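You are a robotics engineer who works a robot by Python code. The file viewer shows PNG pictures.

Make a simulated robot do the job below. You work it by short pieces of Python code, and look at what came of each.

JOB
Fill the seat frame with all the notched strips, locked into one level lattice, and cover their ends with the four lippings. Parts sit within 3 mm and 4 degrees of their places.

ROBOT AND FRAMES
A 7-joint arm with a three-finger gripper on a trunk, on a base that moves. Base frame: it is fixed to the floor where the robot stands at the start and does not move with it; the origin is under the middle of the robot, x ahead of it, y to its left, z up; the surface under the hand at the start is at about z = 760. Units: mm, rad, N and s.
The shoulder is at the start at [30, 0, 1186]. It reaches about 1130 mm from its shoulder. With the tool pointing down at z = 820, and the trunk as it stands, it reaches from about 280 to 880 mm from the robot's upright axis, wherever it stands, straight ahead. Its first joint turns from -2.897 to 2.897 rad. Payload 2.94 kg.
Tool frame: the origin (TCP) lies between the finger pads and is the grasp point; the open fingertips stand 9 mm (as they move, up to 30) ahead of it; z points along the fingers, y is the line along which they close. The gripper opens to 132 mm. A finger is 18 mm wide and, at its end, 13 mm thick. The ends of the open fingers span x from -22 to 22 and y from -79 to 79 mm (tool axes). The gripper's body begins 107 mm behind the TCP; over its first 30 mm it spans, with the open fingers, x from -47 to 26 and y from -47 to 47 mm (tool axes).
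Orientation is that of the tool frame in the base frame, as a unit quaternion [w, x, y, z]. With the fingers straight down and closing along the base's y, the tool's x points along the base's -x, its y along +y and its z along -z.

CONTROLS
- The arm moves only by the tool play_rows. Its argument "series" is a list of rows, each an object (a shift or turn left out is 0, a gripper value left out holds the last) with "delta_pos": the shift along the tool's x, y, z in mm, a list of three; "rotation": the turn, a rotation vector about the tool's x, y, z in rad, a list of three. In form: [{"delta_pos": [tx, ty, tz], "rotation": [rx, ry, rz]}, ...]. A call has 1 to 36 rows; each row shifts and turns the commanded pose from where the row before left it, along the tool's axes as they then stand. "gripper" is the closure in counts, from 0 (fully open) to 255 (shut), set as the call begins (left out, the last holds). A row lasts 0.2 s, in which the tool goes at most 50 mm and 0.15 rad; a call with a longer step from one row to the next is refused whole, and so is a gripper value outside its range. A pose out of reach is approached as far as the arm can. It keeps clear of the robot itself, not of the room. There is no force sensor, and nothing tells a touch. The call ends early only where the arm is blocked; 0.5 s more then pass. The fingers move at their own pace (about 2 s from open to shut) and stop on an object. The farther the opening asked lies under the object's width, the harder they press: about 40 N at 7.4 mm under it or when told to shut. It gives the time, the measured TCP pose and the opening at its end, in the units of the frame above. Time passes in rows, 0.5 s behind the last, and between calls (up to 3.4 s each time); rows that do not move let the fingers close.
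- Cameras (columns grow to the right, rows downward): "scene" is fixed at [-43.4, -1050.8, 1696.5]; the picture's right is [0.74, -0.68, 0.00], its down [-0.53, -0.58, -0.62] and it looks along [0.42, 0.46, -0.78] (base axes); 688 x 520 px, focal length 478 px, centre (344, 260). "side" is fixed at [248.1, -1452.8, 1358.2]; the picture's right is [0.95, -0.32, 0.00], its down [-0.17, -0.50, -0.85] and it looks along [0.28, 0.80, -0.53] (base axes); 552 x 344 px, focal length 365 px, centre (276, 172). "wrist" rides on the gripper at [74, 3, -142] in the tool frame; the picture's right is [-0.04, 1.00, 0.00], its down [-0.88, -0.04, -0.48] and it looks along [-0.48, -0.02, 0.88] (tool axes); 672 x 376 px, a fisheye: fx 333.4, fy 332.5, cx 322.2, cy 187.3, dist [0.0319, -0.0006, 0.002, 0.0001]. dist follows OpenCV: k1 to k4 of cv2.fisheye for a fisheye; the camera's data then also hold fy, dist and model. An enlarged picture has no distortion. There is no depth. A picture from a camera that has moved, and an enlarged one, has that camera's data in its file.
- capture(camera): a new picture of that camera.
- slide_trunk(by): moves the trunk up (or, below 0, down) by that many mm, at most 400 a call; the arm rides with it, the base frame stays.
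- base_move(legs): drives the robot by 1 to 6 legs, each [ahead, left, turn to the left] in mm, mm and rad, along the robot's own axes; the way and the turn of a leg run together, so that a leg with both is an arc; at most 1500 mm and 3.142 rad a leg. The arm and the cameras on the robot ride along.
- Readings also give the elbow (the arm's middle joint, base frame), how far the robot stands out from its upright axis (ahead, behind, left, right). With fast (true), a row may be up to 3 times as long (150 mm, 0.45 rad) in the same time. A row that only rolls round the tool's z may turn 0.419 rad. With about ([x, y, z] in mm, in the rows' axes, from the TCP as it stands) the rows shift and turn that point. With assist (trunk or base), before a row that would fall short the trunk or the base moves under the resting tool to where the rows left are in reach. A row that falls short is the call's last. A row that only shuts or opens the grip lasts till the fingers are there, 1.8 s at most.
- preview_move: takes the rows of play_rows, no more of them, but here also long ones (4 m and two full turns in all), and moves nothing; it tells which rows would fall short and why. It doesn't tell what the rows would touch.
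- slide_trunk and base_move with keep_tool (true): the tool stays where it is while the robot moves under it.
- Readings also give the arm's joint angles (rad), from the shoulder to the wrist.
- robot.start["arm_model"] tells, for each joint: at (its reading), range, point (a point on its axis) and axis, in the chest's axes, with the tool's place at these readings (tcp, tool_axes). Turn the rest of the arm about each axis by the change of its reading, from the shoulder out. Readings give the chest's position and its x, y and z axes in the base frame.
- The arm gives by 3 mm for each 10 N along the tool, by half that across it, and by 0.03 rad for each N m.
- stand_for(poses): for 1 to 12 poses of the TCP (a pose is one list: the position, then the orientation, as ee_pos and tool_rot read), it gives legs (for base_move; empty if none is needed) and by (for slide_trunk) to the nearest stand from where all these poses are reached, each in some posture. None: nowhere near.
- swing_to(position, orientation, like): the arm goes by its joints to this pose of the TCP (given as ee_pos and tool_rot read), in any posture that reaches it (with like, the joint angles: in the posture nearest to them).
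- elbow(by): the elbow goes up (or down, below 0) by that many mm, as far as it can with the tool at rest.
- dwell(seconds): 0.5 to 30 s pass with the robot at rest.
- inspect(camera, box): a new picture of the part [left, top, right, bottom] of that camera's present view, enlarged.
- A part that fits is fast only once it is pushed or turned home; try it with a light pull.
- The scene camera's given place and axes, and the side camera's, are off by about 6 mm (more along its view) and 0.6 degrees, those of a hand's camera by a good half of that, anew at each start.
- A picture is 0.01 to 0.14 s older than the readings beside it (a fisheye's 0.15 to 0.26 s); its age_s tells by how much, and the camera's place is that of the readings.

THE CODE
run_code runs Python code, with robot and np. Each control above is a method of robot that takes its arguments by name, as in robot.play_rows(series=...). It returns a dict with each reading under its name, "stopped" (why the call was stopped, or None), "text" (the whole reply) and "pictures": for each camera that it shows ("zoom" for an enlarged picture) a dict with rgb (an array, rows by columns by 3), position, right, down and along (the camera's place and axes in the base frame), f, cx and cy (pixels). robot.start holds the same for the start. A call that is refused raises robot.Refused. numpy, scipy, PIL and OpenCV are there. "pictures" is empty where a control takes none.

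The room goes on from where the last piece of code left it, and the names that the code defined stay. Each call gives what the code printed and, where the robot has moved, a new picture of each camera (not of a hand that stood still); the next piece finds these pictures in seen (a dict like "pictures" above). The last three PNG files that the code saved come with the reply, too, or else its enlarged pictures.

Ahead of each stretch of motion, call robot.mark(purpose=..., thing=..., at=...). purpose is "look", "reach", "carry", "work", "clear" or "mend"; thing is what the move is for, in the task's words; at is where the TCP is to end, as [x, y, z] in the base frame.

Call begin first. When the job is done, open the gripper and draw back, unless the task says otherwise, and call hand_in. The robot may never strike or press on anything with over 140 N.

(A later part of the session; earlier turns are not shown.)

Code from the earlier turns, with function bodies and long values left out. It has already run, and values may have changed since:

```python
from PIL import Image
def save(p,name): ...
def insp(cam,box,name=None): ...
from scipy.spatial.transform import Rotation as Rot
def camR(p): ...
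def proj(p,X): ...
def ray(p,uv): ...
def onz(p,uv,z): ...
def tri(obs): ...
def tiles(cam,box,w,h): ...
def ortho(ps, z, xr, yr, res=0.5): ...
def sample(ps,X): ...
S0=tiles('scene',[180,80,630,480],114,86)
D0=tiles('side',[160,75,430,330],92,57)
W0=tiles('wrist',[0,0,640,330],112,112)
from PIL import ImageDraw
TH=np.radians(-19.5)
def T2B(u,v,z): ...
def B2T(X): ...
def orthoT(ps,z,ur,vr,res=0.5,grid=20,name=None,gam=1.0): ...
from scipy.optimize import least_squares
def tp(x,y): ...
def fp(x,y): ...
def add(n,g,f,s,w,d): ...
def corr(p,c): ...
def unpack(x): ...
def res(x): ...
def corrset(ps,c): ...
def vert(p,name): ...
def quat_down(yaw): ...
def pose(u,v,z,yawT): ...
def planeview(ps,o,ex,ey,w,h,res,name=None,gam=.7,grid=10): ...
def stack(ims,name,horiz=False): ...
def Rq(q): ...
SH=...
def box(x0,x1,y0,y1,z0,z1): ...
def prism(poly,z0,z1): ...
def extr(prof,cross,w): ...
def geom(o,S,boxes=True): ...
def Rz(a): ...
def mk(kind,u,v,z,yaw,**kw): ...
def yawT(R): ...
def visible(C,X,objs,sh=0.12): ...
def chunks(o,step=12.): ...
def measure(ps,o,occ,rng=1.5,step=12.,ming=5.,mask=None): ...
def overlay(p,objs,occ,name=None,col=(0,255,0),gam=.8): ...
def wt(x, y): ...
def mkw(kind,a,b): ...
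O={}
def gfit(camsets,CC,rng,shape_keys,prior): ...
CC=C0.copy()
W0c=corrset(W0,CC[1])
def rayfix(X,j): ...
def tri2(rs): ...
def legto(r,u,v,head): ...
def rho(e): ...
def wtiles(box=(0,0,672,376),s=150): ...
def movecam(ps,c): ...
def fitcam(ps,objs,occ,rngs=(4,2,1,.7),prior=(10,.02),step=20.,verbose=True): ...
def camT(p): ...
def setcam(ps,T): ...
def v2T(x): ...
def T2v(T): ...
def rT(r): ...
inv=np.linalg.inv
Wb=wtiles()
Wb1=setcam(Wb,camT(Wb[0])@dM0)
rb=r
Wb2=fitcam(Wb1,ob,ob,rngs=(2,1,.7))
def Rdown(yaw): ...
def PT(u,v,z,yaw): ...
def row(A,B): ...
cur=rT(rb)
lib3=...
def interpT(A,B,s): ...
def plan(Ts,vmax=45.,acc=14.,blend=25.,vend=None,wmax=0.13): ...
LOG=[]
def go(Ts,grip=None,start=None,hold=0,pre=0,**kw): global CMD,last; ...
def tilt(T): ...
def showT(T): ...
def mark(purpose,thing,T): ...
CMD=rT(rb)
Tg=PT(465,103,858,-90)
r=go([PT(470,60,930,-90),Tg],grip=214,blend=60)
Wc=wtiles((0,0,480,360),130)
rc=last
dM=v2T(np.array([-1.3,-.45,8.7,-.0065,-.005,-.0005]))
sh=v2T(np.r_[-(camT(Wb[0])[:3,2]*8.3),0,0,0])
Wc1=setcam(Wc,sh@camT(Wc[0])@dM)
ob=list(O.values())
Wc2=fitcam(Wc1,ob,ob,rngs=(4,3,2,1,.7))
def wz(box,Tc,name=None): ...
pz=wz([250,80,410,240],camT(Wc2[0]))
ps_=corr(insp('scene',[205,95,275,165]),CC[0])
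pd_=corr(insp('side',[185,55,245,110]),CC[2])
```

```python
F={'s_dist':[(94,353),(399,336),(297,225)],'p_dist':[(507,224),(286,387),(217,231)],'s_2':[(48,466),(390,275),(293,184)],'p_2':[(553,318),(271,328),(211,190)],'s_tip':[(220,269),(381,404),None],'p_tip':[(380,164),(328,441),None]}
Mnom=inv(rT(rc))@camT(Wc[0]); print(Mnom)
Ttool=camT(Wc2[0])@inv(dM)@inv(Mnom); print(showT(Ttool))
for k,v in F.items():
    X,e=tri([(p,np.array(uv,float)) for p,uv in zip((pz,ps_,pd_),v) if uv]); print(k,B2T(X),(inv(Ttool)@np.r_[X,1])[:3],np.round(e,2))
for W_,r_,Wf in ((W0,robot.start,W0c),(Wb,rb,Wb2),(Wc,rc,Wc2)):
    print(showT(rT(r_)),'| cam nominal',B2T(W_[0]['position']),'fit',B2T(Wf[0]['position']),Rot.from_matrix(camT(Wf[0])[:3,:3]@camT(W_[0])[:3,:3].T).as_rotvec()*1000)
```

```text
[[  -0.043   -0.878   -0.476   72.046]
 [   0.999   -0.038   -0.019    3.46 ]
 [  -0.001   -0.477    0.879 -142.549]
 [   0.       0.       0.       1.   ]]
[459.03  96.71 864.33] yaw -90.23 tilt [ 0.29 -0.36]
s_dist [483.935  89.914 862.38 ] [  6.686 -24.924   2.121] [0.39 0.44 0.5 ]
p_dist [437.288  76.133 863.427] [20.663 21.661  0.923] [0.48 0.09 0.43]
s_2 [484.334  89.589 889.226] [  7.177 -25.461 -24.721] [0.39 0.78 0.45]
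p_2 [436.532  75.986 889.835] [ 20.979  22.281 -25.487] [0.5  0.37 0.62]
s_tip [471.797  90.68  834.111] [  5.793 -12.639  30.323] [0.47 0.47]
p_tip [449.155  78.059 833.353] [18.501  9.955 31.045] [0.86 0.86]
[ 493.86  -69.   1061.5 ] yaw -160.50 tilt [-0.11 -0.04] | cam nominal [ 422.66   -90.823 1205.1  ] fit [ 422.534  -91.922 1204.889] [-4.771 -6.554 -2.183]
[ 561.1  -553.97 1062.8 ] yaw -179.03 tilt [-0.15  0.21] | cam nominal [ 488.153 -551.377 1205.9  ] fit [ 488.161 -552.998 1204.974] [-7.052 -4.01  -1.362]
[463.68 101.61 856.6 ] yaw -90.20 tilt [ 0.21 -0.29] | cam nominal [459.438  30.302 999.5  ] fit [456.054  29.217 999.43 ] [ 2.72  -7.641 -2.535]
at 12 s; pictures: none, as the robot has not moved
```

```python
def rel(pfit,pnom): return np.r_[pfit['position']-pnom['position'],Rot.from_matrix(camT(pfit)[:3,:3]@camT(pnom)[:3,:3].T).as_rotvec()]
CC5=np.vstack([CC,rel(Wb2[0],Wb[0]),rel(Wc2[0],Wc[0])])
pri=[(8,.012),(4,.01),(8,.012),(4,.01),(4,.01)]
for rng in (1.0,0.7): ZF=gfit([S0,W0,D0,Wb,Wc],CC5,rng,list(SH),pri)
print({k:round(float(v),2) for k,v in SH.items()}); print(CC5)
sc=(32/SH['pd']+35/SH['pl'])/2; print('scale',sc)
Mnom=np.eye(4); Ms=[inv(rT(r_))@camT(W_[0]) for W_,r_ in ((W0,robot.start),(Wb,rb),(Wc,rc))]
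Mnom[:3,3]=np.mean([m[:3,3] for m in Ms],0); Mnom[:3,:3]=Rot.from_matrix([m[:3,:3] for m in Ms]).mean().as_matrix()
ctr=T2B(600,-200,790.)
views=[(camT(W0[0]),camT(corr(W0[0],CC5[1]))),(camT(Wb[0]),camT(corr(Wb[0],CC5[3]))),(camT(Wc[0]),camT(corr(Wc[0],CC5[4])))]
Fcam={k:(inv(camT(Wc2[0]))@np.r_[tri([(p,np.array(uv,float)) for p,uv in zip((pz,ps_,pd_),v) if uv])[0],1])[:3]*sc for k,v in F.items()}
def simil(x,T):
    G=v2T(x); Q=T.copy(); Q[:3,3]=ctr+G[:3,:3]@((T[:3,3]-ctr)*sc)+x[:3]; Q[:3,:3]=G[:3,:3]@T[:3,:3]; return Q
def f(x):
    D=v2T(x[6:]); r=[]
    for Tn,Tf in views:
        e=T2v(inv(Tn@D)@simil(x[:6],Tf)); r+=list(e[:3]/.7)+list(e[3:]/.001)
    M_=Mnom@D; q={k:M_[:3,:3]@v+M_[:3,3] for k,v in Fcam.items()}
    r+=[(q['s_dist'][1]+q['p_dist'][1]+q['s_tip'][1]+q['p_tip'][1])/4/.2,(q['s_tip'][0]+q['p_tip'][0]-30)/2/.4,((q['s_tip'][2]+q['p_tip'][2])/2-29.7)/.3]
    r+=list(x[3:5]/.0005)
    return np.array(r)
s=least_squares(f,np.zeros(12),x_scale='jac'); print(s.x[:3],s.x[3:6]*1e3,s.x[6:9],s.x[9:]*1e3); print(s.fun)
DM=v2T(s.x[6:]); M=Mnom@DM; XG=s.x[:6].copy(); print(M)
print({k:M[:3,:3]@v+M[:3,3] for k,v in Fcam.items()})
```

```text
6211 0.6662662308862062 0.38587707673765426
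6095 0.6062543521059823 0.3730582241238029
{'w': 13.71, 'H': 19.54, 'nd': 10.09, 'td': 9.59, 'nw': 15.05, 'pd': 31.83, 'pl': 34.82, 'ten': 12.04, 'LL': 320.08, 'fin': 149.45, 'fr': 39.43, 'fw0': 165.01, 'fw1': 133.55, 'fs': 39.59, 'fH': 43.65, 'pk': 10.04, 'pw': 14.97, 'pl2': 160.94, 'pe0': 173.58, 'pe1': 3.66, 'lt': 11.65, 'tend': 12.81, 'lw': 39.24}
[[ 1.863  4.881  1.141 -0.009  0.002  0.004]
 [ 0.667 -1.361 -0.039 -0.005 -0.007 -0.003]
 [ 2.768  4.957 -1.553 -0.008  0.005 -0.003]
 [ 0.655 -0.445 -0.658 -0.007 -0.004 -0.002]
 [-2.493 -0.664  0.801  0.003 -0.008 -0.003]]
scale 1.0052856089495765
[ 2.561  1.096 -8.262] [ 0.021  0.241 -0.869] [ 0.318 -1.16   6.596] [-5.932 -6.341  0.584]
[ 0.695  1.003  0.078 -0.713  0.559  0.46  -0.466 -0.323  0.345 -0.151  0.319 -0.578  0.521 -0.411 -0.282  0.791 -0.706  0.143  0.21  -0.193 -0.001  0.041
  0.483]
[[  -0.046   -0.876   -0.481   71.202]
 [   0.999   -0.038   -0.027    3.898]
 [   0.005   -0.481    0.876 -136.612]
 [   0.       0.       0.       1.   ]]
{'s_dist': array([  9.424, -23.502,   0.951]), 'p_dist': array([23.417, 23.349, -0.187]), 's_2': array([  9.883, -23.992, -26.034]), 'p_2': array([ 23.698,  24.021, -26.736]), 's_tip': array([  8.549, -11.203,  29.325]), 'p_tip': array([21.297, 11.524, 30.075])}
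at 12 s; pictures: none, as the robot has not moved
```

```python
for k in SH: SH[k]=float(SH[k]*sc)
def oT(o): T=np.eye(4); T[:3,:3]=o['R']; T[:3,3]=o['t']; return T
def setT(o,T): o['R']=T[:3,:3].copy(); o['t']=T[:3,3].copy()
for o in O.values():
    setT(o,simil(XG,oT(o))); o['R']=Rz(np.arctan2(o['R'][1,0],o['R'][0,0]))
    if 'L' in o: o['L']*=sc
TS=simil(XG,camT(corr(S0[0],CC5[0]))); TD=simil(XG,camT(corr(D0[0],CC5[2])))
Tvis=simil(XG,camT(corr(Wc[0],CC5[4])))@inv(M)
for n,o in O.items(): print(n,B2T(o['t']),round(yawT(o['R']),2),round(o.get('L',0),2))
print({k:round(v,2) for k,v in SH.items()}); print(showT(Tvis))
lib4=r'''
TIP=29.7
def handobj(T,g,cam=False):
    h=g/2; B=[box(-10,10,-h-14,-h+.3,8,31),box(-23,23,h-.3,h+14,8,31),box(-12,12,-h-24,-h+.3,-62,8),box(-25,25,h-.3,h+24,-62,8),
       box(-11,11,-max(45,h+24),-h-4,-110,-55),box(-24,24,h+4,max(45,h+24),-110,-55),box(-50,28,-52,52,-195,-107),box(-45,45,-45,45,-330,-195)]
    if not cam: B+=[box(55,105,-18,24,-185,-130),box(20,90,-10,14,-215,-170)]
    o=dict(kind='boxes',B=B); setT(o,T); return o
HELD=None
def look(box_=(110,0,560,370),s=150,skip=(),rngs=(2.5,1.5,.8),verbose=True):
    """wrist pictures, fitted to the things that lie still; gives the tool's pose as seen"""
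    global Tvis,WP,Tread
    ps=wtiles(box_,s); Tread=camT(ps[0])@DM@inv(M); ps=setcam(ps,Tread@M)
    st=[o for n,o in O.items() if n not in skip and n!=HELD and np.linalg.norm(o['t']-Tread[:3,3])<450]
    occ=[o for n,o in O.items() if np.linalg.norm(o['t']-Tread[:3,3])<550]+[handobj(Tread,last['finger_gap'],True)]
    if HELD: setT(O[HELD],Tread@GR)
    WP=fitcam(ps,st,occ,rngs=rngs,prior=(2,.004),verbose=verbose); Tvis=camT(WP[0])@inv(M)
    if HELD: setT(O[HELD],Tvis@GR)
    print('vis',showT(Tvis),'| camread',showT(Tread)); LOG.append((CMD.copy(),Tread.copy(),Tvis.copy()))
    return Tvis
def fixed(cam,Xs,margin=12):
    """enlarged pictures of a fixed camera over the points Xs"""
    T=TS if cam=='scene' else TD; p=setcam([robot.start['pictures'][cam]],T)[0]; uv=proj(p,np.asarray(Xs)); H,W=p['rgb'].shape[:2]
    w,h=(114,86) if cam=='scene' else (92,57)
    lo=uv.min(0)-margin; hi=uv.max(0)+margin; c=(lo+hi)/2; hw=np.maximum((hi-lo)/2,[w/2,h/2])
    lo=np.clip(c-hw,0,[W-w,H-h]); hi=np.minimum(np.maximum(c+hw,lo+[w,h]),[W,H])
    return setcam(tiles(cam,[int(lo[0]),int(lo[1]),int(hi[0]),int(hi[1])],w,h),T)
def corners(o):
    E=geom(o,SH,False)[0].reshape(-1,3); return E@o['R'].T+o['t']
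def fitobj(n,sets,dof=(0,1,5),rngs=(2.5,1.5,.8),prior=(5,.03),step=12.,verbose=True):
    o=O[n]; dof=list(dof)
    for rng in rngs:
        N=[];X=[];Sg=[];C=[];cnt=[]
        for ps in sets:
            iswrist=np.linalg.norm(ps[0]['position']-Tvis[:3,3])<170
            occ=[q for q in O.values() if np.linalg.norm(q['t']-o['t'])<450]+[handobj(Tvis,last['finger_gap'],iswrist)]
            m=measure(ps,o,occ,rng=rng,step=step); cnt.append(0 if m is None else len(m['sig']))
            if m is not None: N.append(m['n']); X.append(m['Xl']); Sg.append(m['sig']); C.append(np.tile(m['C'],(len(m['sig']),1)))
        N,X,Sg,C=[np.concatenate(a) for a in (N,X,Sg,C)]; Sg=Sg*max(1,rng/1.2); T0=oT(o); scl=np.array([1,1,1,1/30,1/150,1/150]); pr=np.repeat(prior,3)
        def full(x): v=np.zeros(6); v[dof]=x; return v*scl
        def f(x):
            v=full(x); T=T0@v2T(v); return np.r_[rho((N*(X@T[:3,:3].T+T[:3,3]-C)).sum(1)/Sg),(v/pr)[dof]]
        s=least_squares(f,np.zeros(len(dof))); setT(o,T0@v2T(full(s.x)))
    sd=np.sqrt(np.diag(inv(s.jac.T@s.jac)))
    if verbose: print(n,showO(o),'n',cnt,'med %.2f'%np.median(abs(s.fun)),'sd',np.round(sd,2))
def showO(o):
    R=o['R']; return '%s yaw %.2f pitch %.2f roll %.2f'%(np.round(B2T(o['t']),2),yawT(R),np.degrees(np.arcsin(R[2,0])),np.degrees(np.arcsin(R[2,1])))
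def wview(box_,name=None,objs=None):
    p=setcam([insp('wrist',box_)],Tvis@M)[0]; ob=list(O.values())
    return overlay(p,ob if objs is None else [O[n] for n in objs],ob+[handobj(Tvis,last['finger_gap'],True)],name)
def fview(cam,X,size,name=None,objs=()):
    T=TS if cam=='scene' else TD; p=setcam([robot.start['pictures'][cam]],T)[0]; c=proj(p,np.asarray(X,float)); H,W=p['rgb'].shape[:2]
    w=size; h=size*H/W; x=np.clip(c[0]-w/2,0,W-w); y=np.clip(c[1]-h/2,0,H-h)
    p=setcam([insp(cam,[int(x),int(y),int(x+w),int(y+h)])],T)[0]
    return overlay(p,[O[n] for n in objs],list(O.values())+[handobj(Tvis,last['finger_gap'])],name)
def graspT(n,x,y,depth,flip=False):
    """tool pose with the fingertips 'depth' under the part's top, at (x,y) in the part's frame; tool x along the part's x (or against it)"""
    o=O[n]; X=o['t']+o['R']@[x,y,0]; q=B2T(X); return PT(q[0],q[1],q[2]-depth+TIP,yawT(o['R'])+(180 if flip else 0))
'''
open('lib4.py','w').write(lib4); exec(lib4)
# B's local y points to the robot (-u)
Tg=graspT('B',64,-6,-9,True); print(showT(Tg))
mark('reach','notched strip (dark, longest)',Tg)
r=go([Tg],start=Tvis)
look();
wview([250,80,410,240],'a.png'); fview('side',Tvis[:3,3]-[0,0,25],60,'b.png');
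```

```text
L1 [639.29  -94.415 784.534] -0.34 323.58
L2 [639.601 -36.402 784.531] -0.32 322.96
L3 [639.744  -7.38  784.529] -0.32 323.41
L4 [639.911  21.562 784.527] -0.34 323.35
L5 [640.085  50.582 784.525] -0.34 323.3
L6 [640.262  79.522 784.524] -0.35 323.24
L7 [645.729 162.002 784.517] -0.38 323.13
L8 [653.11  283.425 784.508] 1.26 323.04
A [394.096  25.835 784.585] 89.61 340.21
B [465.577  43.104 784.567] 90.17 347.71
C [641.794 -62.569 784.532] -0.93 318.07
E [648.92  117.115 784.519] -0.16 295.83
D [640.597 137.571 784.52 ] -0.34 310.59
F [545.588 232.582 784.536] -0.32 325.64
G [641.323 253.592 784.513] -0.34 303.19
H [607.591 312.288 784.517] -1.16 332.96
S1 [ 650.582 -165.604  788.314] -0.29 300.7
S2 [ 645.081 -166.848  776.604] -0.26 299.78
P1 [425.905   0.901 788.357] 89.65 343.89
P2 [425.929  10.723 776.644] 89.65 415.68
fr [ 792.324 -660.425  803.316] -0.42 0
{'w': 13.78, 'H': 19.65, 'nd': 10.15, 'td': 9.64, 'nw': 15.12, 'pd': 32.0, 'pl': 35.0, 'ten': 12.11, 'LL': 321.77, 'fin': 150.24, 'fr': 39.63, 'fw0': 165.88, 'fw1': 134.26, 'fs': 39.8, 'fH': 43.88, 'pk': 10.09, 'pw': 15.05, 'pl2': 161.79, 'pe0': 174.5, 'pe1': 3.67, 'lt': 11.71, 'tend': 12.88, 'lw': 39.45}
[463.48 102.55 856.2 ] yaw -90.25 tilt [ 0.18 -0.3 ]
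[471.39 107.12 823.27] yaw -89.83 tilt [0. 0.]
rows 4 t 12.9 gap 20.9 read [472.36 107.65 823.7 ] yaw -89.72 tilt [-0.19  0.13] | cmd [472.79 107.77 825.06] yaw -89.58 tilt [-0.18  0.3 ]
fitcam n 241 med 0.34 sd [0.086 0.084 0.074] [0.44  0.386 0.188]
vis [471.19 106.64 825.24] yaw -89.77 tilt [-0.31  0.17] | camread [473.73 106.4  823.99] yaw -89.77 tilt [-0.17  0.13]
at 13 s; pictures: scene, wrist, side, a.png, b.png
```

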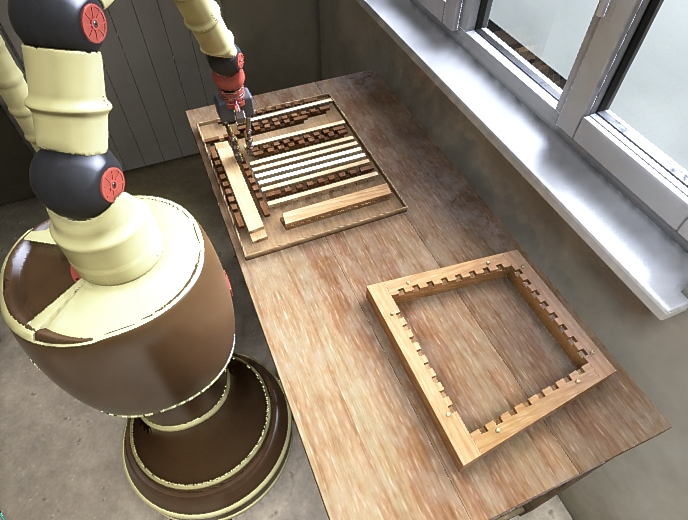

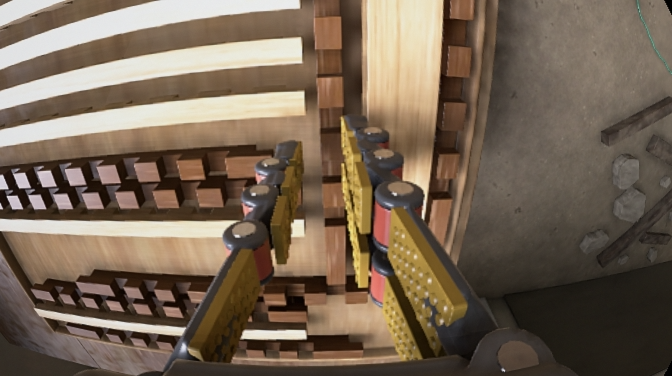

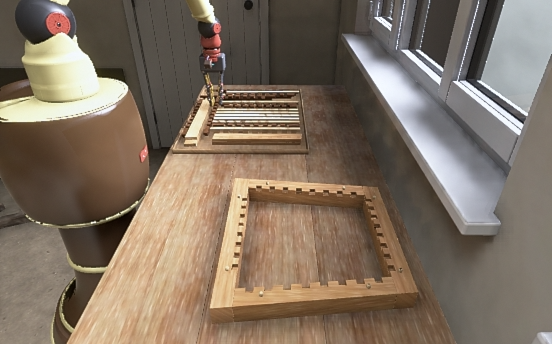

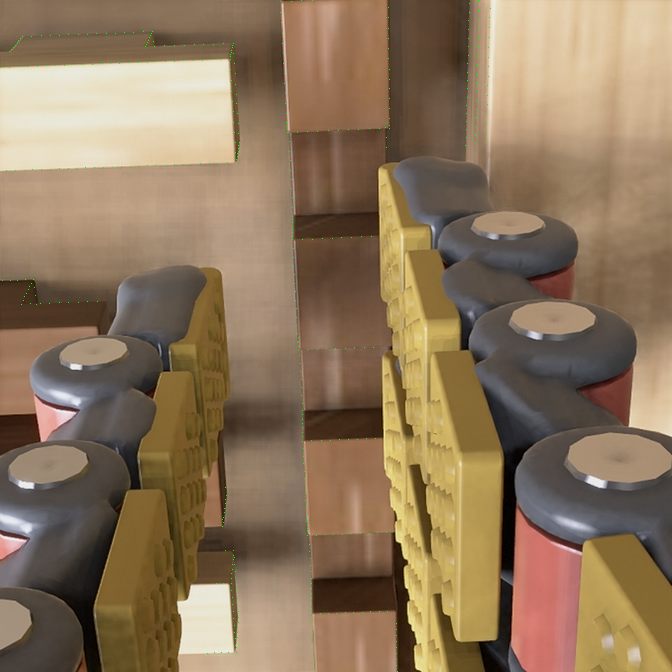

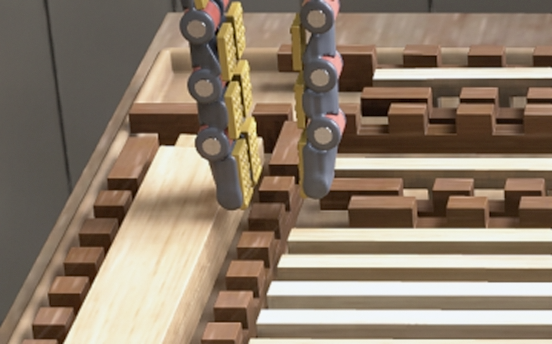

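```python
look(); 
print(robot.capture(camera='side')['text'])
fitobj('P1',[WP],verbose=True); fitobj('B',[WP])
```

```text
fitcam n 240 med 0.33 sd [0.086 0.084 0.074] [0.44  0.386 0.188]
vis [471.19 106.64 825.24] yaw -89.77 tilt [-0.31  0.17] | camread [473.73 106.4  823.99] yaw -89.77 tilt [-0.17  0.13]
taken
P1 [425.9    0.9  788.36] yaw 89.67 pitch 0.00 roll 0.00 n [19] med 0.15 sd [5.   0.09 0.2 ]
B [465.51  43.08 784.57] yaw 90.17 pitch 0.00 roll 0.00 n [26] med 0.46 sd [0.06 0.07 0.1 ]
at 13 s; pictures: 170_zoom.png, 171_zoom.png, 172_zoom.png
```

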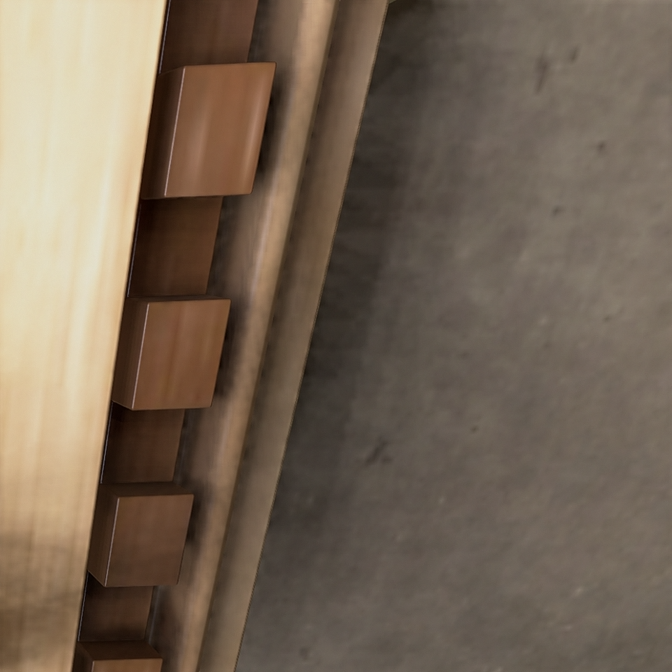

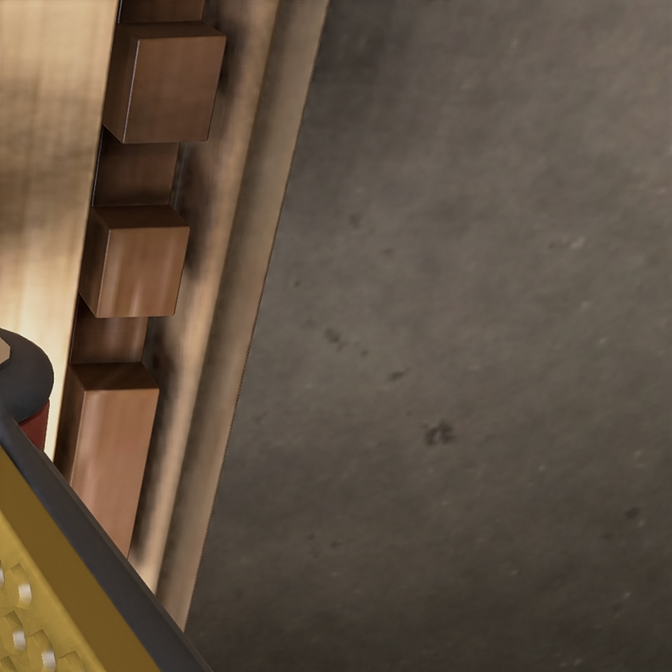

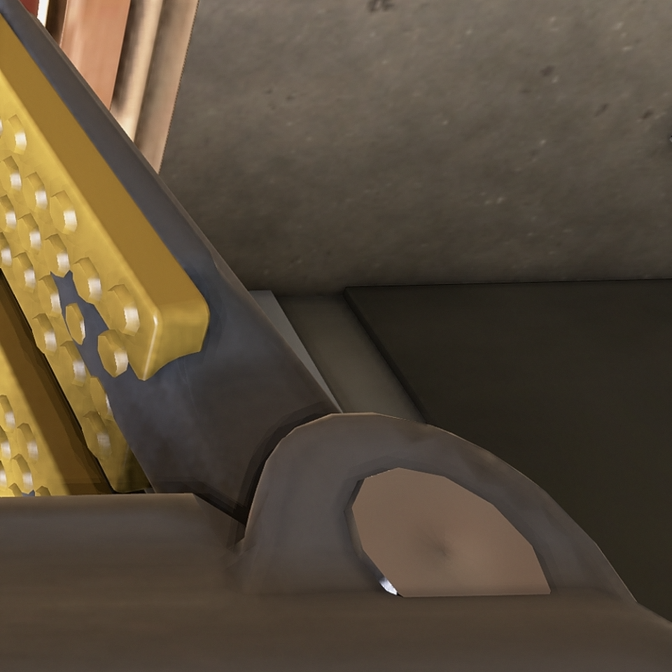

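```python
def cnt(g): return int(round(255*(1-g/130.)))
def blank(): Image.new('RGB',(8,8)).save('z.png')
Ts=[graspT('B',64,-6,-1.2,True),graspT('B',64,-1.8,-1.0,True),graspT('B',64,-1.5,7,True)]
mark('reach','notched strip (dark, longest)',Ts[-1])
r=go(Ts,start=Tvis,vmax=6,acc=6,blend=1.5)
look(skip=('P1','B','A'))
fx=[fixed('scene',corners(O['P1']))]
fitobj('P1',[WP]+fx,rngs=(5,3,1.5,.8)); fitobj('B',[WP]+fx); fitobj('A',[WP]+fx); print('target',showT(Ts[-1]))
wview([250,80,410,240],'a.png'); fview('side',Tvis[:3,3]-[0,0,25],60,'b.png');
```

```text
rows 5 t 14.2 gap 20.9 read [467.73 106.65 805.1 ] yaw -89.72 tilt [ 0.09 -0.07] | cmd [468.45 108.24 807.08] yaw -89.64 tilt [0.13 0.12]
fitcam n 145 med 0.34 sd [0.134 0.152 0.122] [0.835 0.717 0.334]
vis [468.02 108.66 808.9 ] yaw -89.70 tilt [0.19 0.01] | camread [468.5  107.47 805.51] yaw -89.79 tilt [-0.02 -0.17]
P1 [424.51   0.58 788.36] yaw 90.16 pitch 0.00 roll 0.00 n [17, 71] med 0.89 sd [0.12 0.03 0.05]
B [465.61  43.05 784.57] yaw 90.20 pitch 0.00 roll 0.00 n [33, 75] med 0.45 sd [0.05 0.03 0.04]
A [394.05  25.8  784.58] yaw 89.61 pitch 0.00 roll 0.00 n [19, 103] med 0.69 sd [0.04 0.03 0.05]
target [466.82 107.08 807.27] yaw -89.83 tilt [0. 0.]
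at 14 s; pictures: scene, wrist, side, a.png, b.png
```

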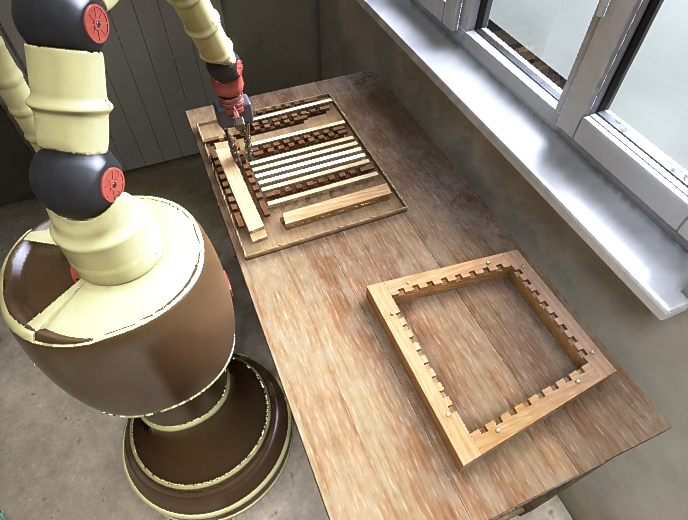

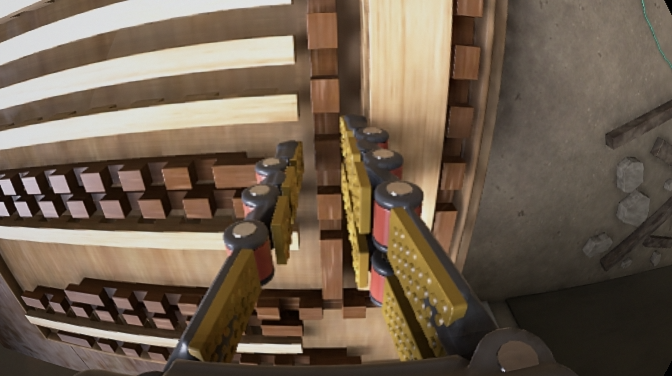

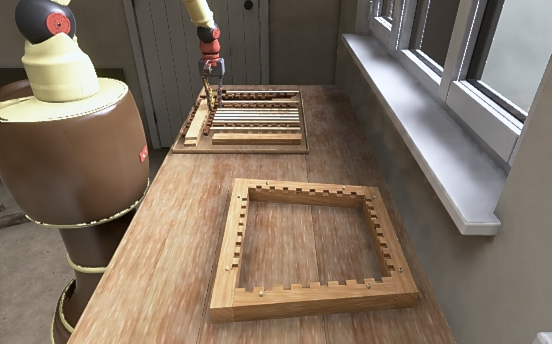

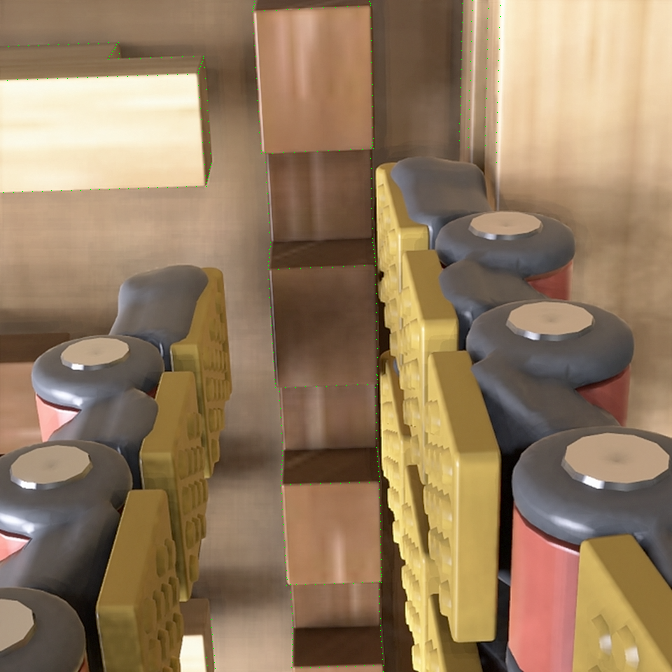

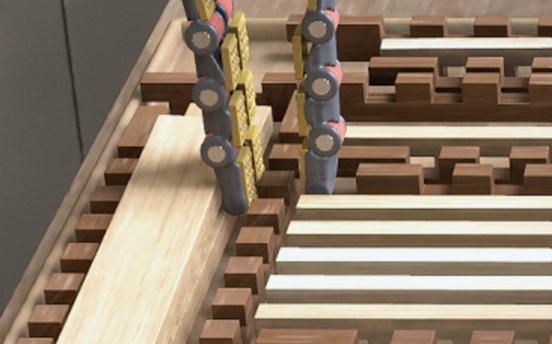

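```python
print(WP[0]['age_s'])
r=robot.dwell(seconds=0.5); print(r['t'],showT(rT(r))); last=r
look(skip=('P1',)); print(WP[0]['age_s'])
pz=setcam([insp('wrist',[250,80,410,240])],Tvis@M)[0]
pd_=setcam([insp('side',[185,70,245,107])],TD)[0]; ps_=setcam([insp('scene',[205,115,275,168])],TS)[0]
def drawpts(p,X):
    I=Image.fromarray(p['rgb']); d=ImageDraw.Draw(I)
    for u in proj(p,X): d.ellipse([u[0]-2,u[1]-2,u[0]+2,u[1]+2],outline='lime')
    return I
Xf=np.array([(Tvis@M@np.r_[v,1])[:3] for v in Fcam.values()])
stack([drawpts(ps_,Xf),drawpts(pd_,Xf)],'a.png',True)
```

```text
0.181
14.7 [467.82 106.68 805.1 ] yaw -89.72 tilt [ 0.25 -0.04]
fitcam n 190 med 0.43 sd [0.097 0.104 0.096] [0.608 0.501 0.238]
vis [467.4  107.68 805.2 ] yaw -89.73 tilt [0.13 0.01] | camread [468.96 105.94 806.04] yaw -89.69 tilt [ 0.15 -0.  ]
0.193
at 15 s; pictures: scene, wrist, side, a.png
```

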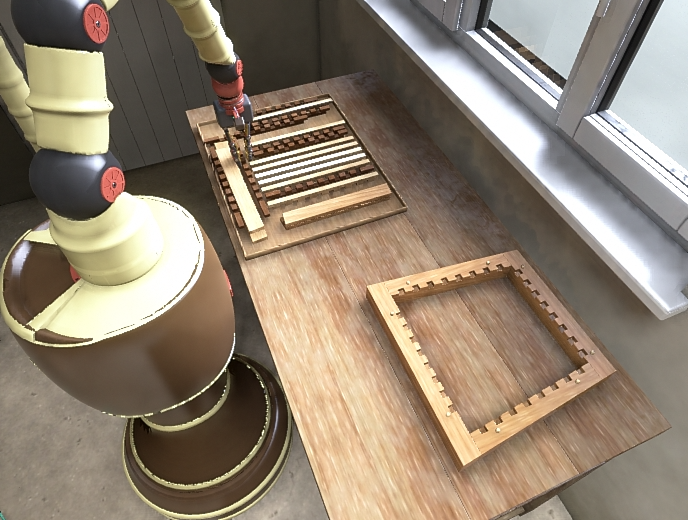

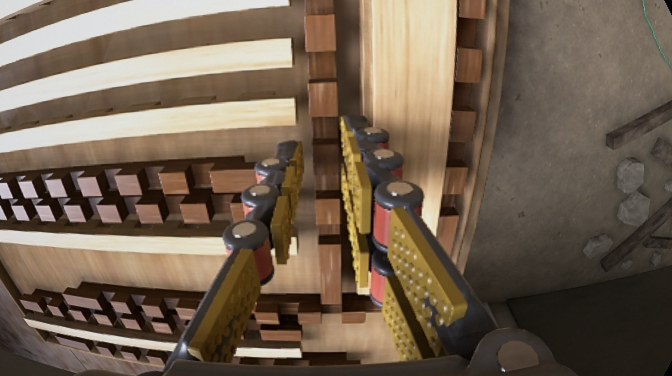

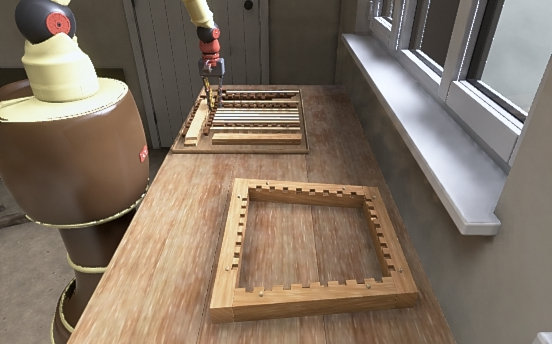

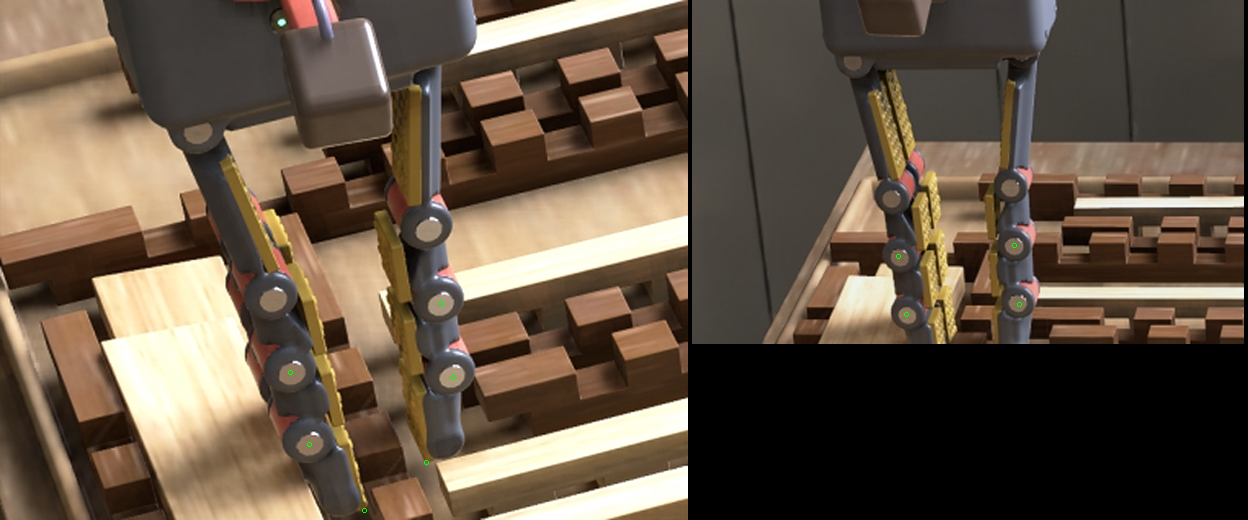

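```python
mark('carry','notched strip (dark, longest)',PT(467,107,850,-90))
r=go([],grip=cnt(9),hold=3)
Tg=Tvis.copy(); Tg[2,3]+=40
GR=inv(Tvis)@oT(O['B']); GR[1,3]=0; HELD='B'
r=go([Tg],start=Tvis,vmax=25,acc=10,hold=2)
look(skip=('P1',))
fx=[fixed('scene',corners(O['B'])),fixed('side',corners(O['B']))]
fitobj('B',[WP]+fx,dof=range(6),rngs=(3,2,1,.7)); GR=inv(Tvis)@oT(O['B']); print(GR)
wview([250,80,410,240],'a.png',['B']); fview('scene',O['B']['t'],150,'b.png',['B']);
```

```text
rows 3 t 16.1 gap 14.1 read [468.04 108.46 804.  ] yaw -89.72 tilt [ 0.09 -0.07] | cmd [468.45 108.24 807.08] yaw -89.64 tilt [0.13 0.12]
rows 7 t 17.6 gap 14.1 read [467.5 110.6 846.8] yaw -89.72 tilt [ 0.09 -0.07] | cmd [468.45 108.16 847.08] yaw -89.64 tilt [0.13 0.12]
fitcam n 245 med 0.47 sd [0.096 0.105 0.084] [0.485 0.389 0.171]
vis [466.66 109.79 846.35] yaw -89.75 tilt [ 0.03 -0.12] | camread [468.7  108.34 847.37] yaw -89.78 tilt [ 0.05 -0.13]
B [466.56  44.94 826.6 ] yaw 89.86 pitch -0.05 roll 0.13 n [31, 76, 72] med 0.33 sd [0.07 0.03 0.07 0.1  0.08 0.04]
[[-1.    -0.007  0.001 64.807]
 [-0.007  1.    -0.003  0.396]
 [-0.001 -0.003 -1.    19.887]
 [ 0.     0.     0.     1.   ]]
at 18 s; pictures: scene, wrist, side, a.png, b.png
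```

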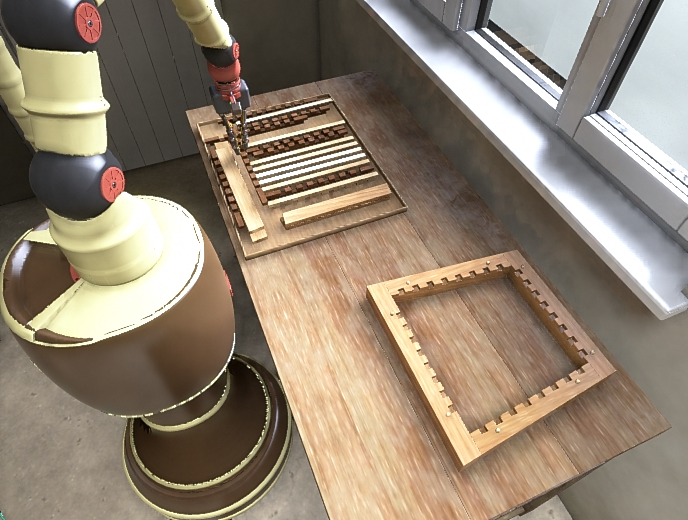

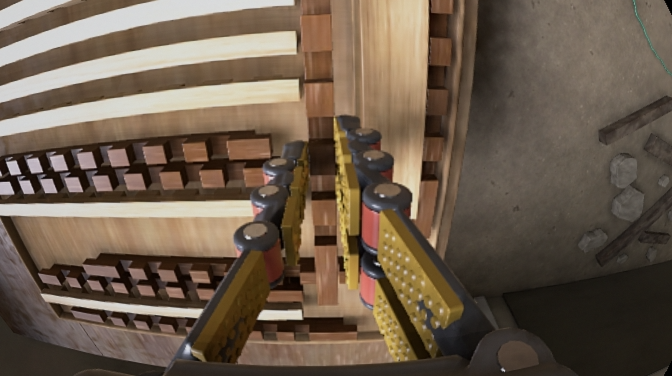

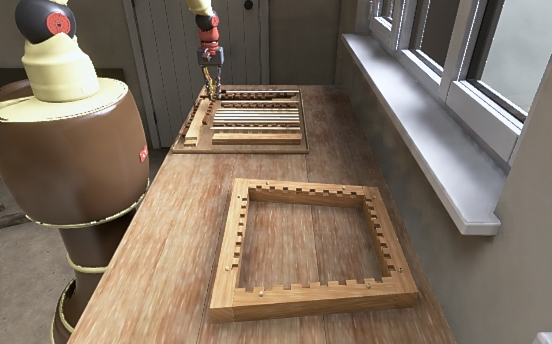

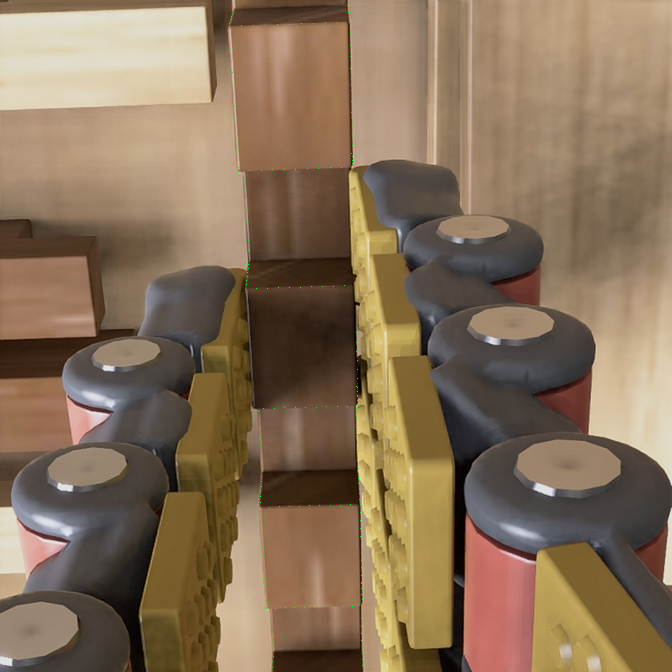

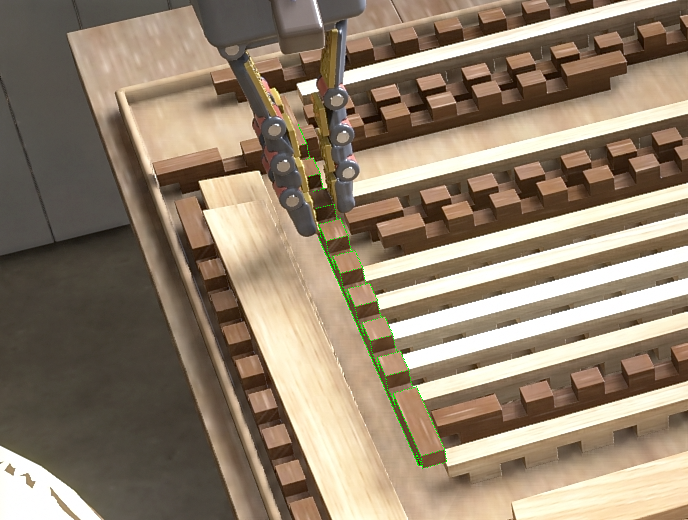

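```python
lib5=r'''
def placeT(x,y,z,yaw):
    T=np.eye(4); T[:3,:3]=Rz(np.radians(yaw)); T[:3,3]=[x,y,z]; return oT(O['fr'])@T
def up(T,d): Q=T.copy(); Q[2,3]+=d; return Q
def atz(T,z): Q=T.copy(); Q[2,3]=z; return Q
def err(n,Tt):
    D=inv(Tt)@oT(O[n]); h=(SH['LL'] if O[n]['kind']=='light' else O[n]['L'])/2
    a=(D@[-h,0,0,1])[:3]; b=(D@[h,0,0,1])[:3]
    print('  %s err: along %.2f  side %.2f / %.2f  up %.2f / %.2f  roll %.2f'%(n,D[0,3],a[1],b[1],a[2],b[2],np.degrees(np.arcsin(D[2,1]))))
    return D
def inhand(n,rngs=(2,1,.7),each=False,Tt=None):
    global GR,FX
    FX=[fixed('scene',corners(O[n])),fixed('side',corners(O[n]))]
    fitobj(n,[WP]+FX,dof=range(6),rngs=rngs)
    if HELD==n: GR=inv(Tvis)@oT(O[n]); print('  GR',np.round(GR[:3,3],2),np.round(1000*GR[[1,2,2],[0,0,1]],1))
    if Tt is not None: return err(n,Tt)
'''
open('lib5.py','w').write(lib5); exec(lib5)
TT=placeT(-122.5,0,0,90)
Th=up(TT,24)@inv(GR); print(showT(Th))
mark('carry','notched strip (dark, longest)',TT@inv(GR))
r=go([atz(PT(480,60,0,-89.75),880),atz(Th,885),Th],start=Tvis,blend=[40,40],hold=2)
look(box_=(20,0,620,370))
inhand('B',Tt=TT)
wview([250,180,410,340],'a.png'); fview('scene',O['B']['t'],230,'b.png'); fview('side',O['B']['t'],150,'c.png');
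```

```text
[ 670.21 -594.69  847.12] yaw -90.03 tilt [ 0.16 -0.07]
rows 24 t 23.1 gap 14.1 read [ 674.07 -595.87  846.3 ] yaw -89.88 tilt [ 0.25 -0.04] | cmd [ 673.33 -595.93  845.19] yaw -89.93 tilt [0.26 0.17]
fitcam n 67 med 0.33 sd [0.168 0.196 0.206] [1.076 0.673 0.291]
vis [ 673.37 -596.98  846.55] yaw -89.79 tilt [0.13 0.04] | camread [ 674.5  -595.86  845.19] yaw -89.87 tilt [ 0.14 -0.12]
B [ 673.29 -659.93  826.35] yaw 89.88 pitch 0.16 roll -0.38 n [20, 72, 80] med 0.47 sd [0.05 0.03 0.08 0.07 0.11 0.03]
  GR [62.97  0.37 20.16] [-5.8 -2.1  4.3]
  B err: along -0.38  side -4.37 / -2.55  up 22.55 / 23.51  roll -0.38
at 23 s; pictures: scene, wrist, side, a.png, b.png, c.png
```

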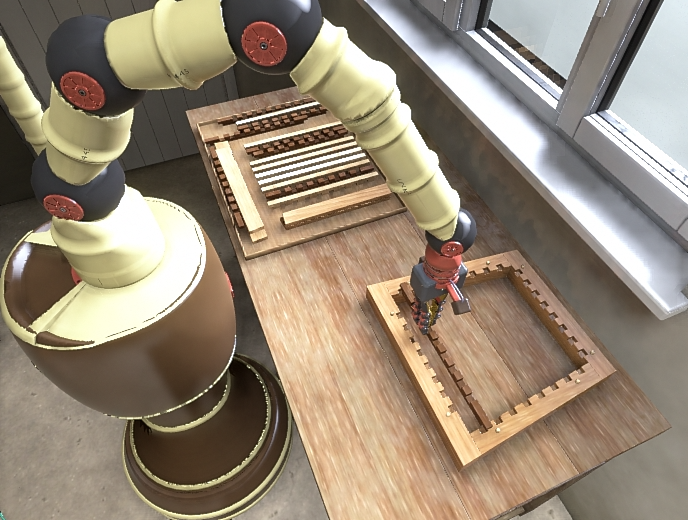

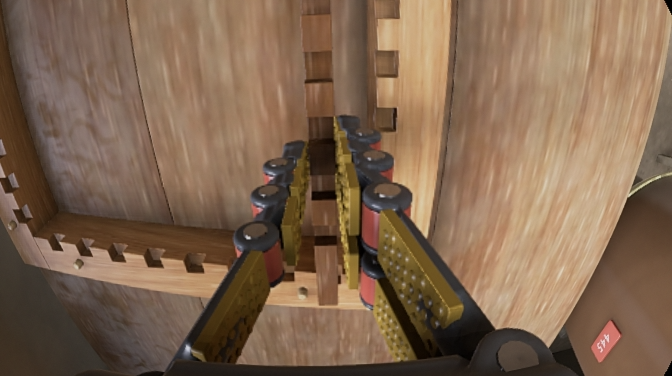

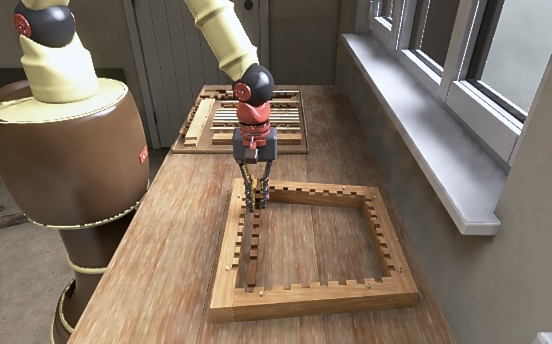

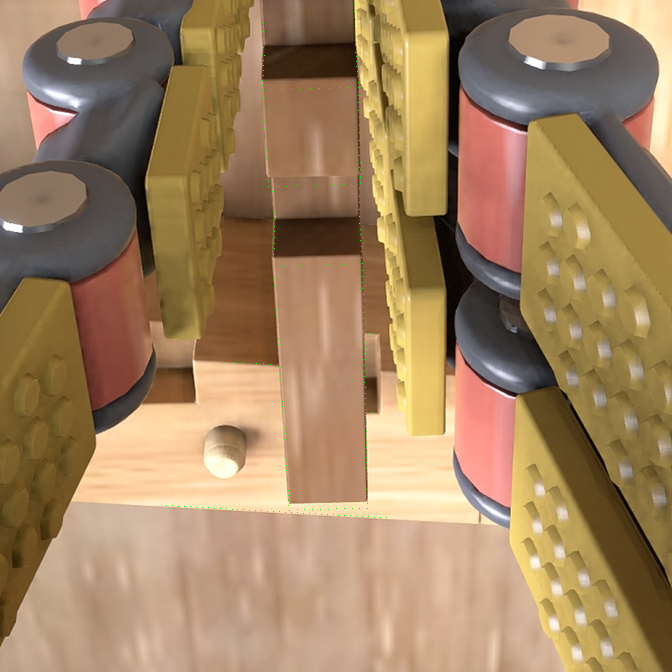

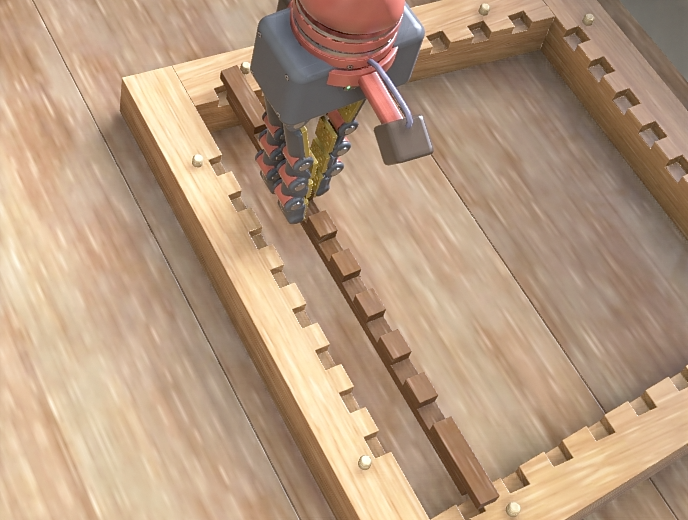

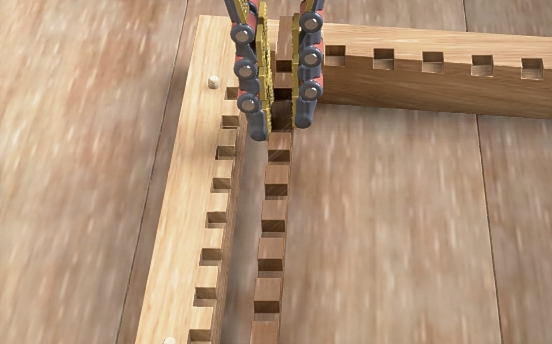

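```python
lib6=r'''
def survey(n,Tt=None,box_=(20,0,620,370),first=(4,2.5,1.5,.8),skip=()):
    """pose of the held part from all three cameras"""
    global GR,FX,Tvis,WP,Tread
    ps=wtiles(box_,150); Tread=camT(ps[0])@DM@inv(M); Tvis=Tread.copy(); Tvis[:3,3]=(Tread[:3,3]+last['ee_pos'])/2
    setT(O[n],Tvis@GR)
    FX=[fixed('scene',corners(O[n])),fixed('side',corners(O[n]))]
    fitobj(n,FX,dof=range(6),rngs=first,prior=(2,.005),verbose=False)
    if Tt is not None: print('fixed cams only:',end=''); err(n,Tt)
    T1=oT(O[n])@inv(GR); T1[:3,:3]=Tread[:3,:3]
    st=[o for k,o in O.items() if k!=n and k not in skip and np.linalg.norm(o['t']-T1[:3,3])<450]
    occ=[o for k,o in O.items() if np.linalg.norm(o['t']-T1[:3,3])<550]+[handobj(T1,last['finger_gap'],True)]
    WP=fitcam(setcam(ps,T1@M),st,occ,rngs=(2,1.2,.7),prior=(1.,.003),step=10.); Tvis=camT(WP[0])@inv(M)
    print('vis',showT(Tvis),'| camread',showT(Tread)); LOG.append((CMD.copy(),Tread.copy(),Tvis.copy()))
    fitobj(n,[WP]+FX,dof=range(6),rngs=(1.2,.7))
    GR=inv(Tvis)@oT(O[n]); print('  GR',np.round(GR[:3,3],2),np.round(1000*GR[[1,2,2],[0,0,1]],1))
    if Tt is not None: return err(n,Tt)
'''
open('lib6.py','w').write(lib6); exec(lib6)
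GR[:3,3]=[64.8,.4,19.9]
survey('B',TT)
wview([250,180,410,340],'a.png');
keep=oT(O['B'])
for nm,s_ in (('wrist',[WP]),('scene',[FX[0]]),('side',[FX[1]])):
    fitobj('B',s_,dof=(0,1,5),rngs=(1,.7),verbose=False); print(nm,end=''); err('B',TT); setT(O['B'],keep)
keepf=oT(O['fr'])
for nm in ('scene','side'):
    fitobj('fr',[fixed(nm,corners(O['fr']))],rngs=(1,.7)); setT(O['fr'],keepf)
```

```text
fixed cams only:  B err: along -0.38  side -4.37 / -2.55  up 22.55 / 23.50  roll -0.40
fitcam n 93 med 0.24 sd [0.139 0.152 0.172] [0.811 0.533 0.265]
vis [ 673.36 -596.93  846.57] yaw -89.78 tilt [ 0.16 -0.04] | camread [ 674.5  -595.86  845.19] yaw -89.87 tilt [ 0.14 -0.12]
B [ 673.28 -659.94  826.36] yaw 89.87 pitch 0.16 roll -0.40 n [20, 73, 82] med 0.44 sd [0.05 0.03 0.08 0.07 0.11 0.03]
  GR [63.    0.37 20.25] [-6.  -3.4  4.2]
  B err: along -0.39  side -4.35 / -2.56  up 22.58 / 23.52  roll -0.40
wrist  B err: along 0.61  side -4.07 / -2.63  up 22.58 / 23.52  roll -0.40
scene  B err: along -0.39  side -4.33 / -2.61  up 22.57 / 23.52  roll -0.40
side  B err: along -0.38  side -4.41 / -2.44  up 22.58 / 23.52  roll -0.40
fr [ 792.33 -660.42  803.32] yaw -0.43 pitch 0.00 roll 0.00 n [277] med 0.31 sd [0.02 0.02 0.01]
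fr [ 792.33 -660.42  803.32] yaw -0.43 pitch 0.00 roll 0.00 n [320] med 0.35 sd [0.02 0.02 0.02]
at 23 s; pictures: a.png
```

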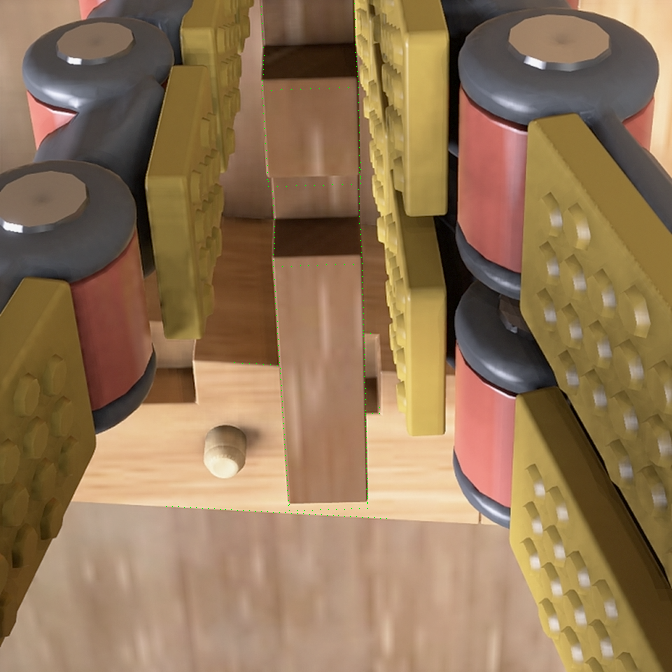

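```python
last=robot.dwell(seconds=0.5); print(showT(rT(last)))
GR[:3,3]=[64.8,.4,19.9]
survey('B',TT)
wview([250,180,410,340],'a.png');
```

```text
[ 674.1  -595.96  846.4 ] yaw -89.88 tilt [ 0.25 -0.04]
fixed cams only:  B err: along -0.34  side -4.50 / -2.54  up 22.62 / 23.54  roll -0.39
fitcam n 92 med 0.33 sd [0.138 0.145 0.162] [0.759 0.524 0.259]
vis [ 673.21 -595.2   846.45] yaw -89.79 tilt [ 0.17 -0.  ] | camread [ 674.54 -595.94  845.24] yaw -89.85 tilt [ 0.14 -0.08]
B [ 673.28 -659.94  826.42] yaw 89.91 pitch 0.13 roll -0.53 n [32, 73, 85] med 0.45 sd [0.04 0.03 0.06 0.07 0.08 0.03]
  GR [64.74  0.23 20.03] [-5.3 -2.4  6.4]
  B err: along -0.39  side -4.47 / -2.45  up 22.70 / 23.51  roll -0.53
at 24 s; pictures: scene, wrist, side, a.png
```

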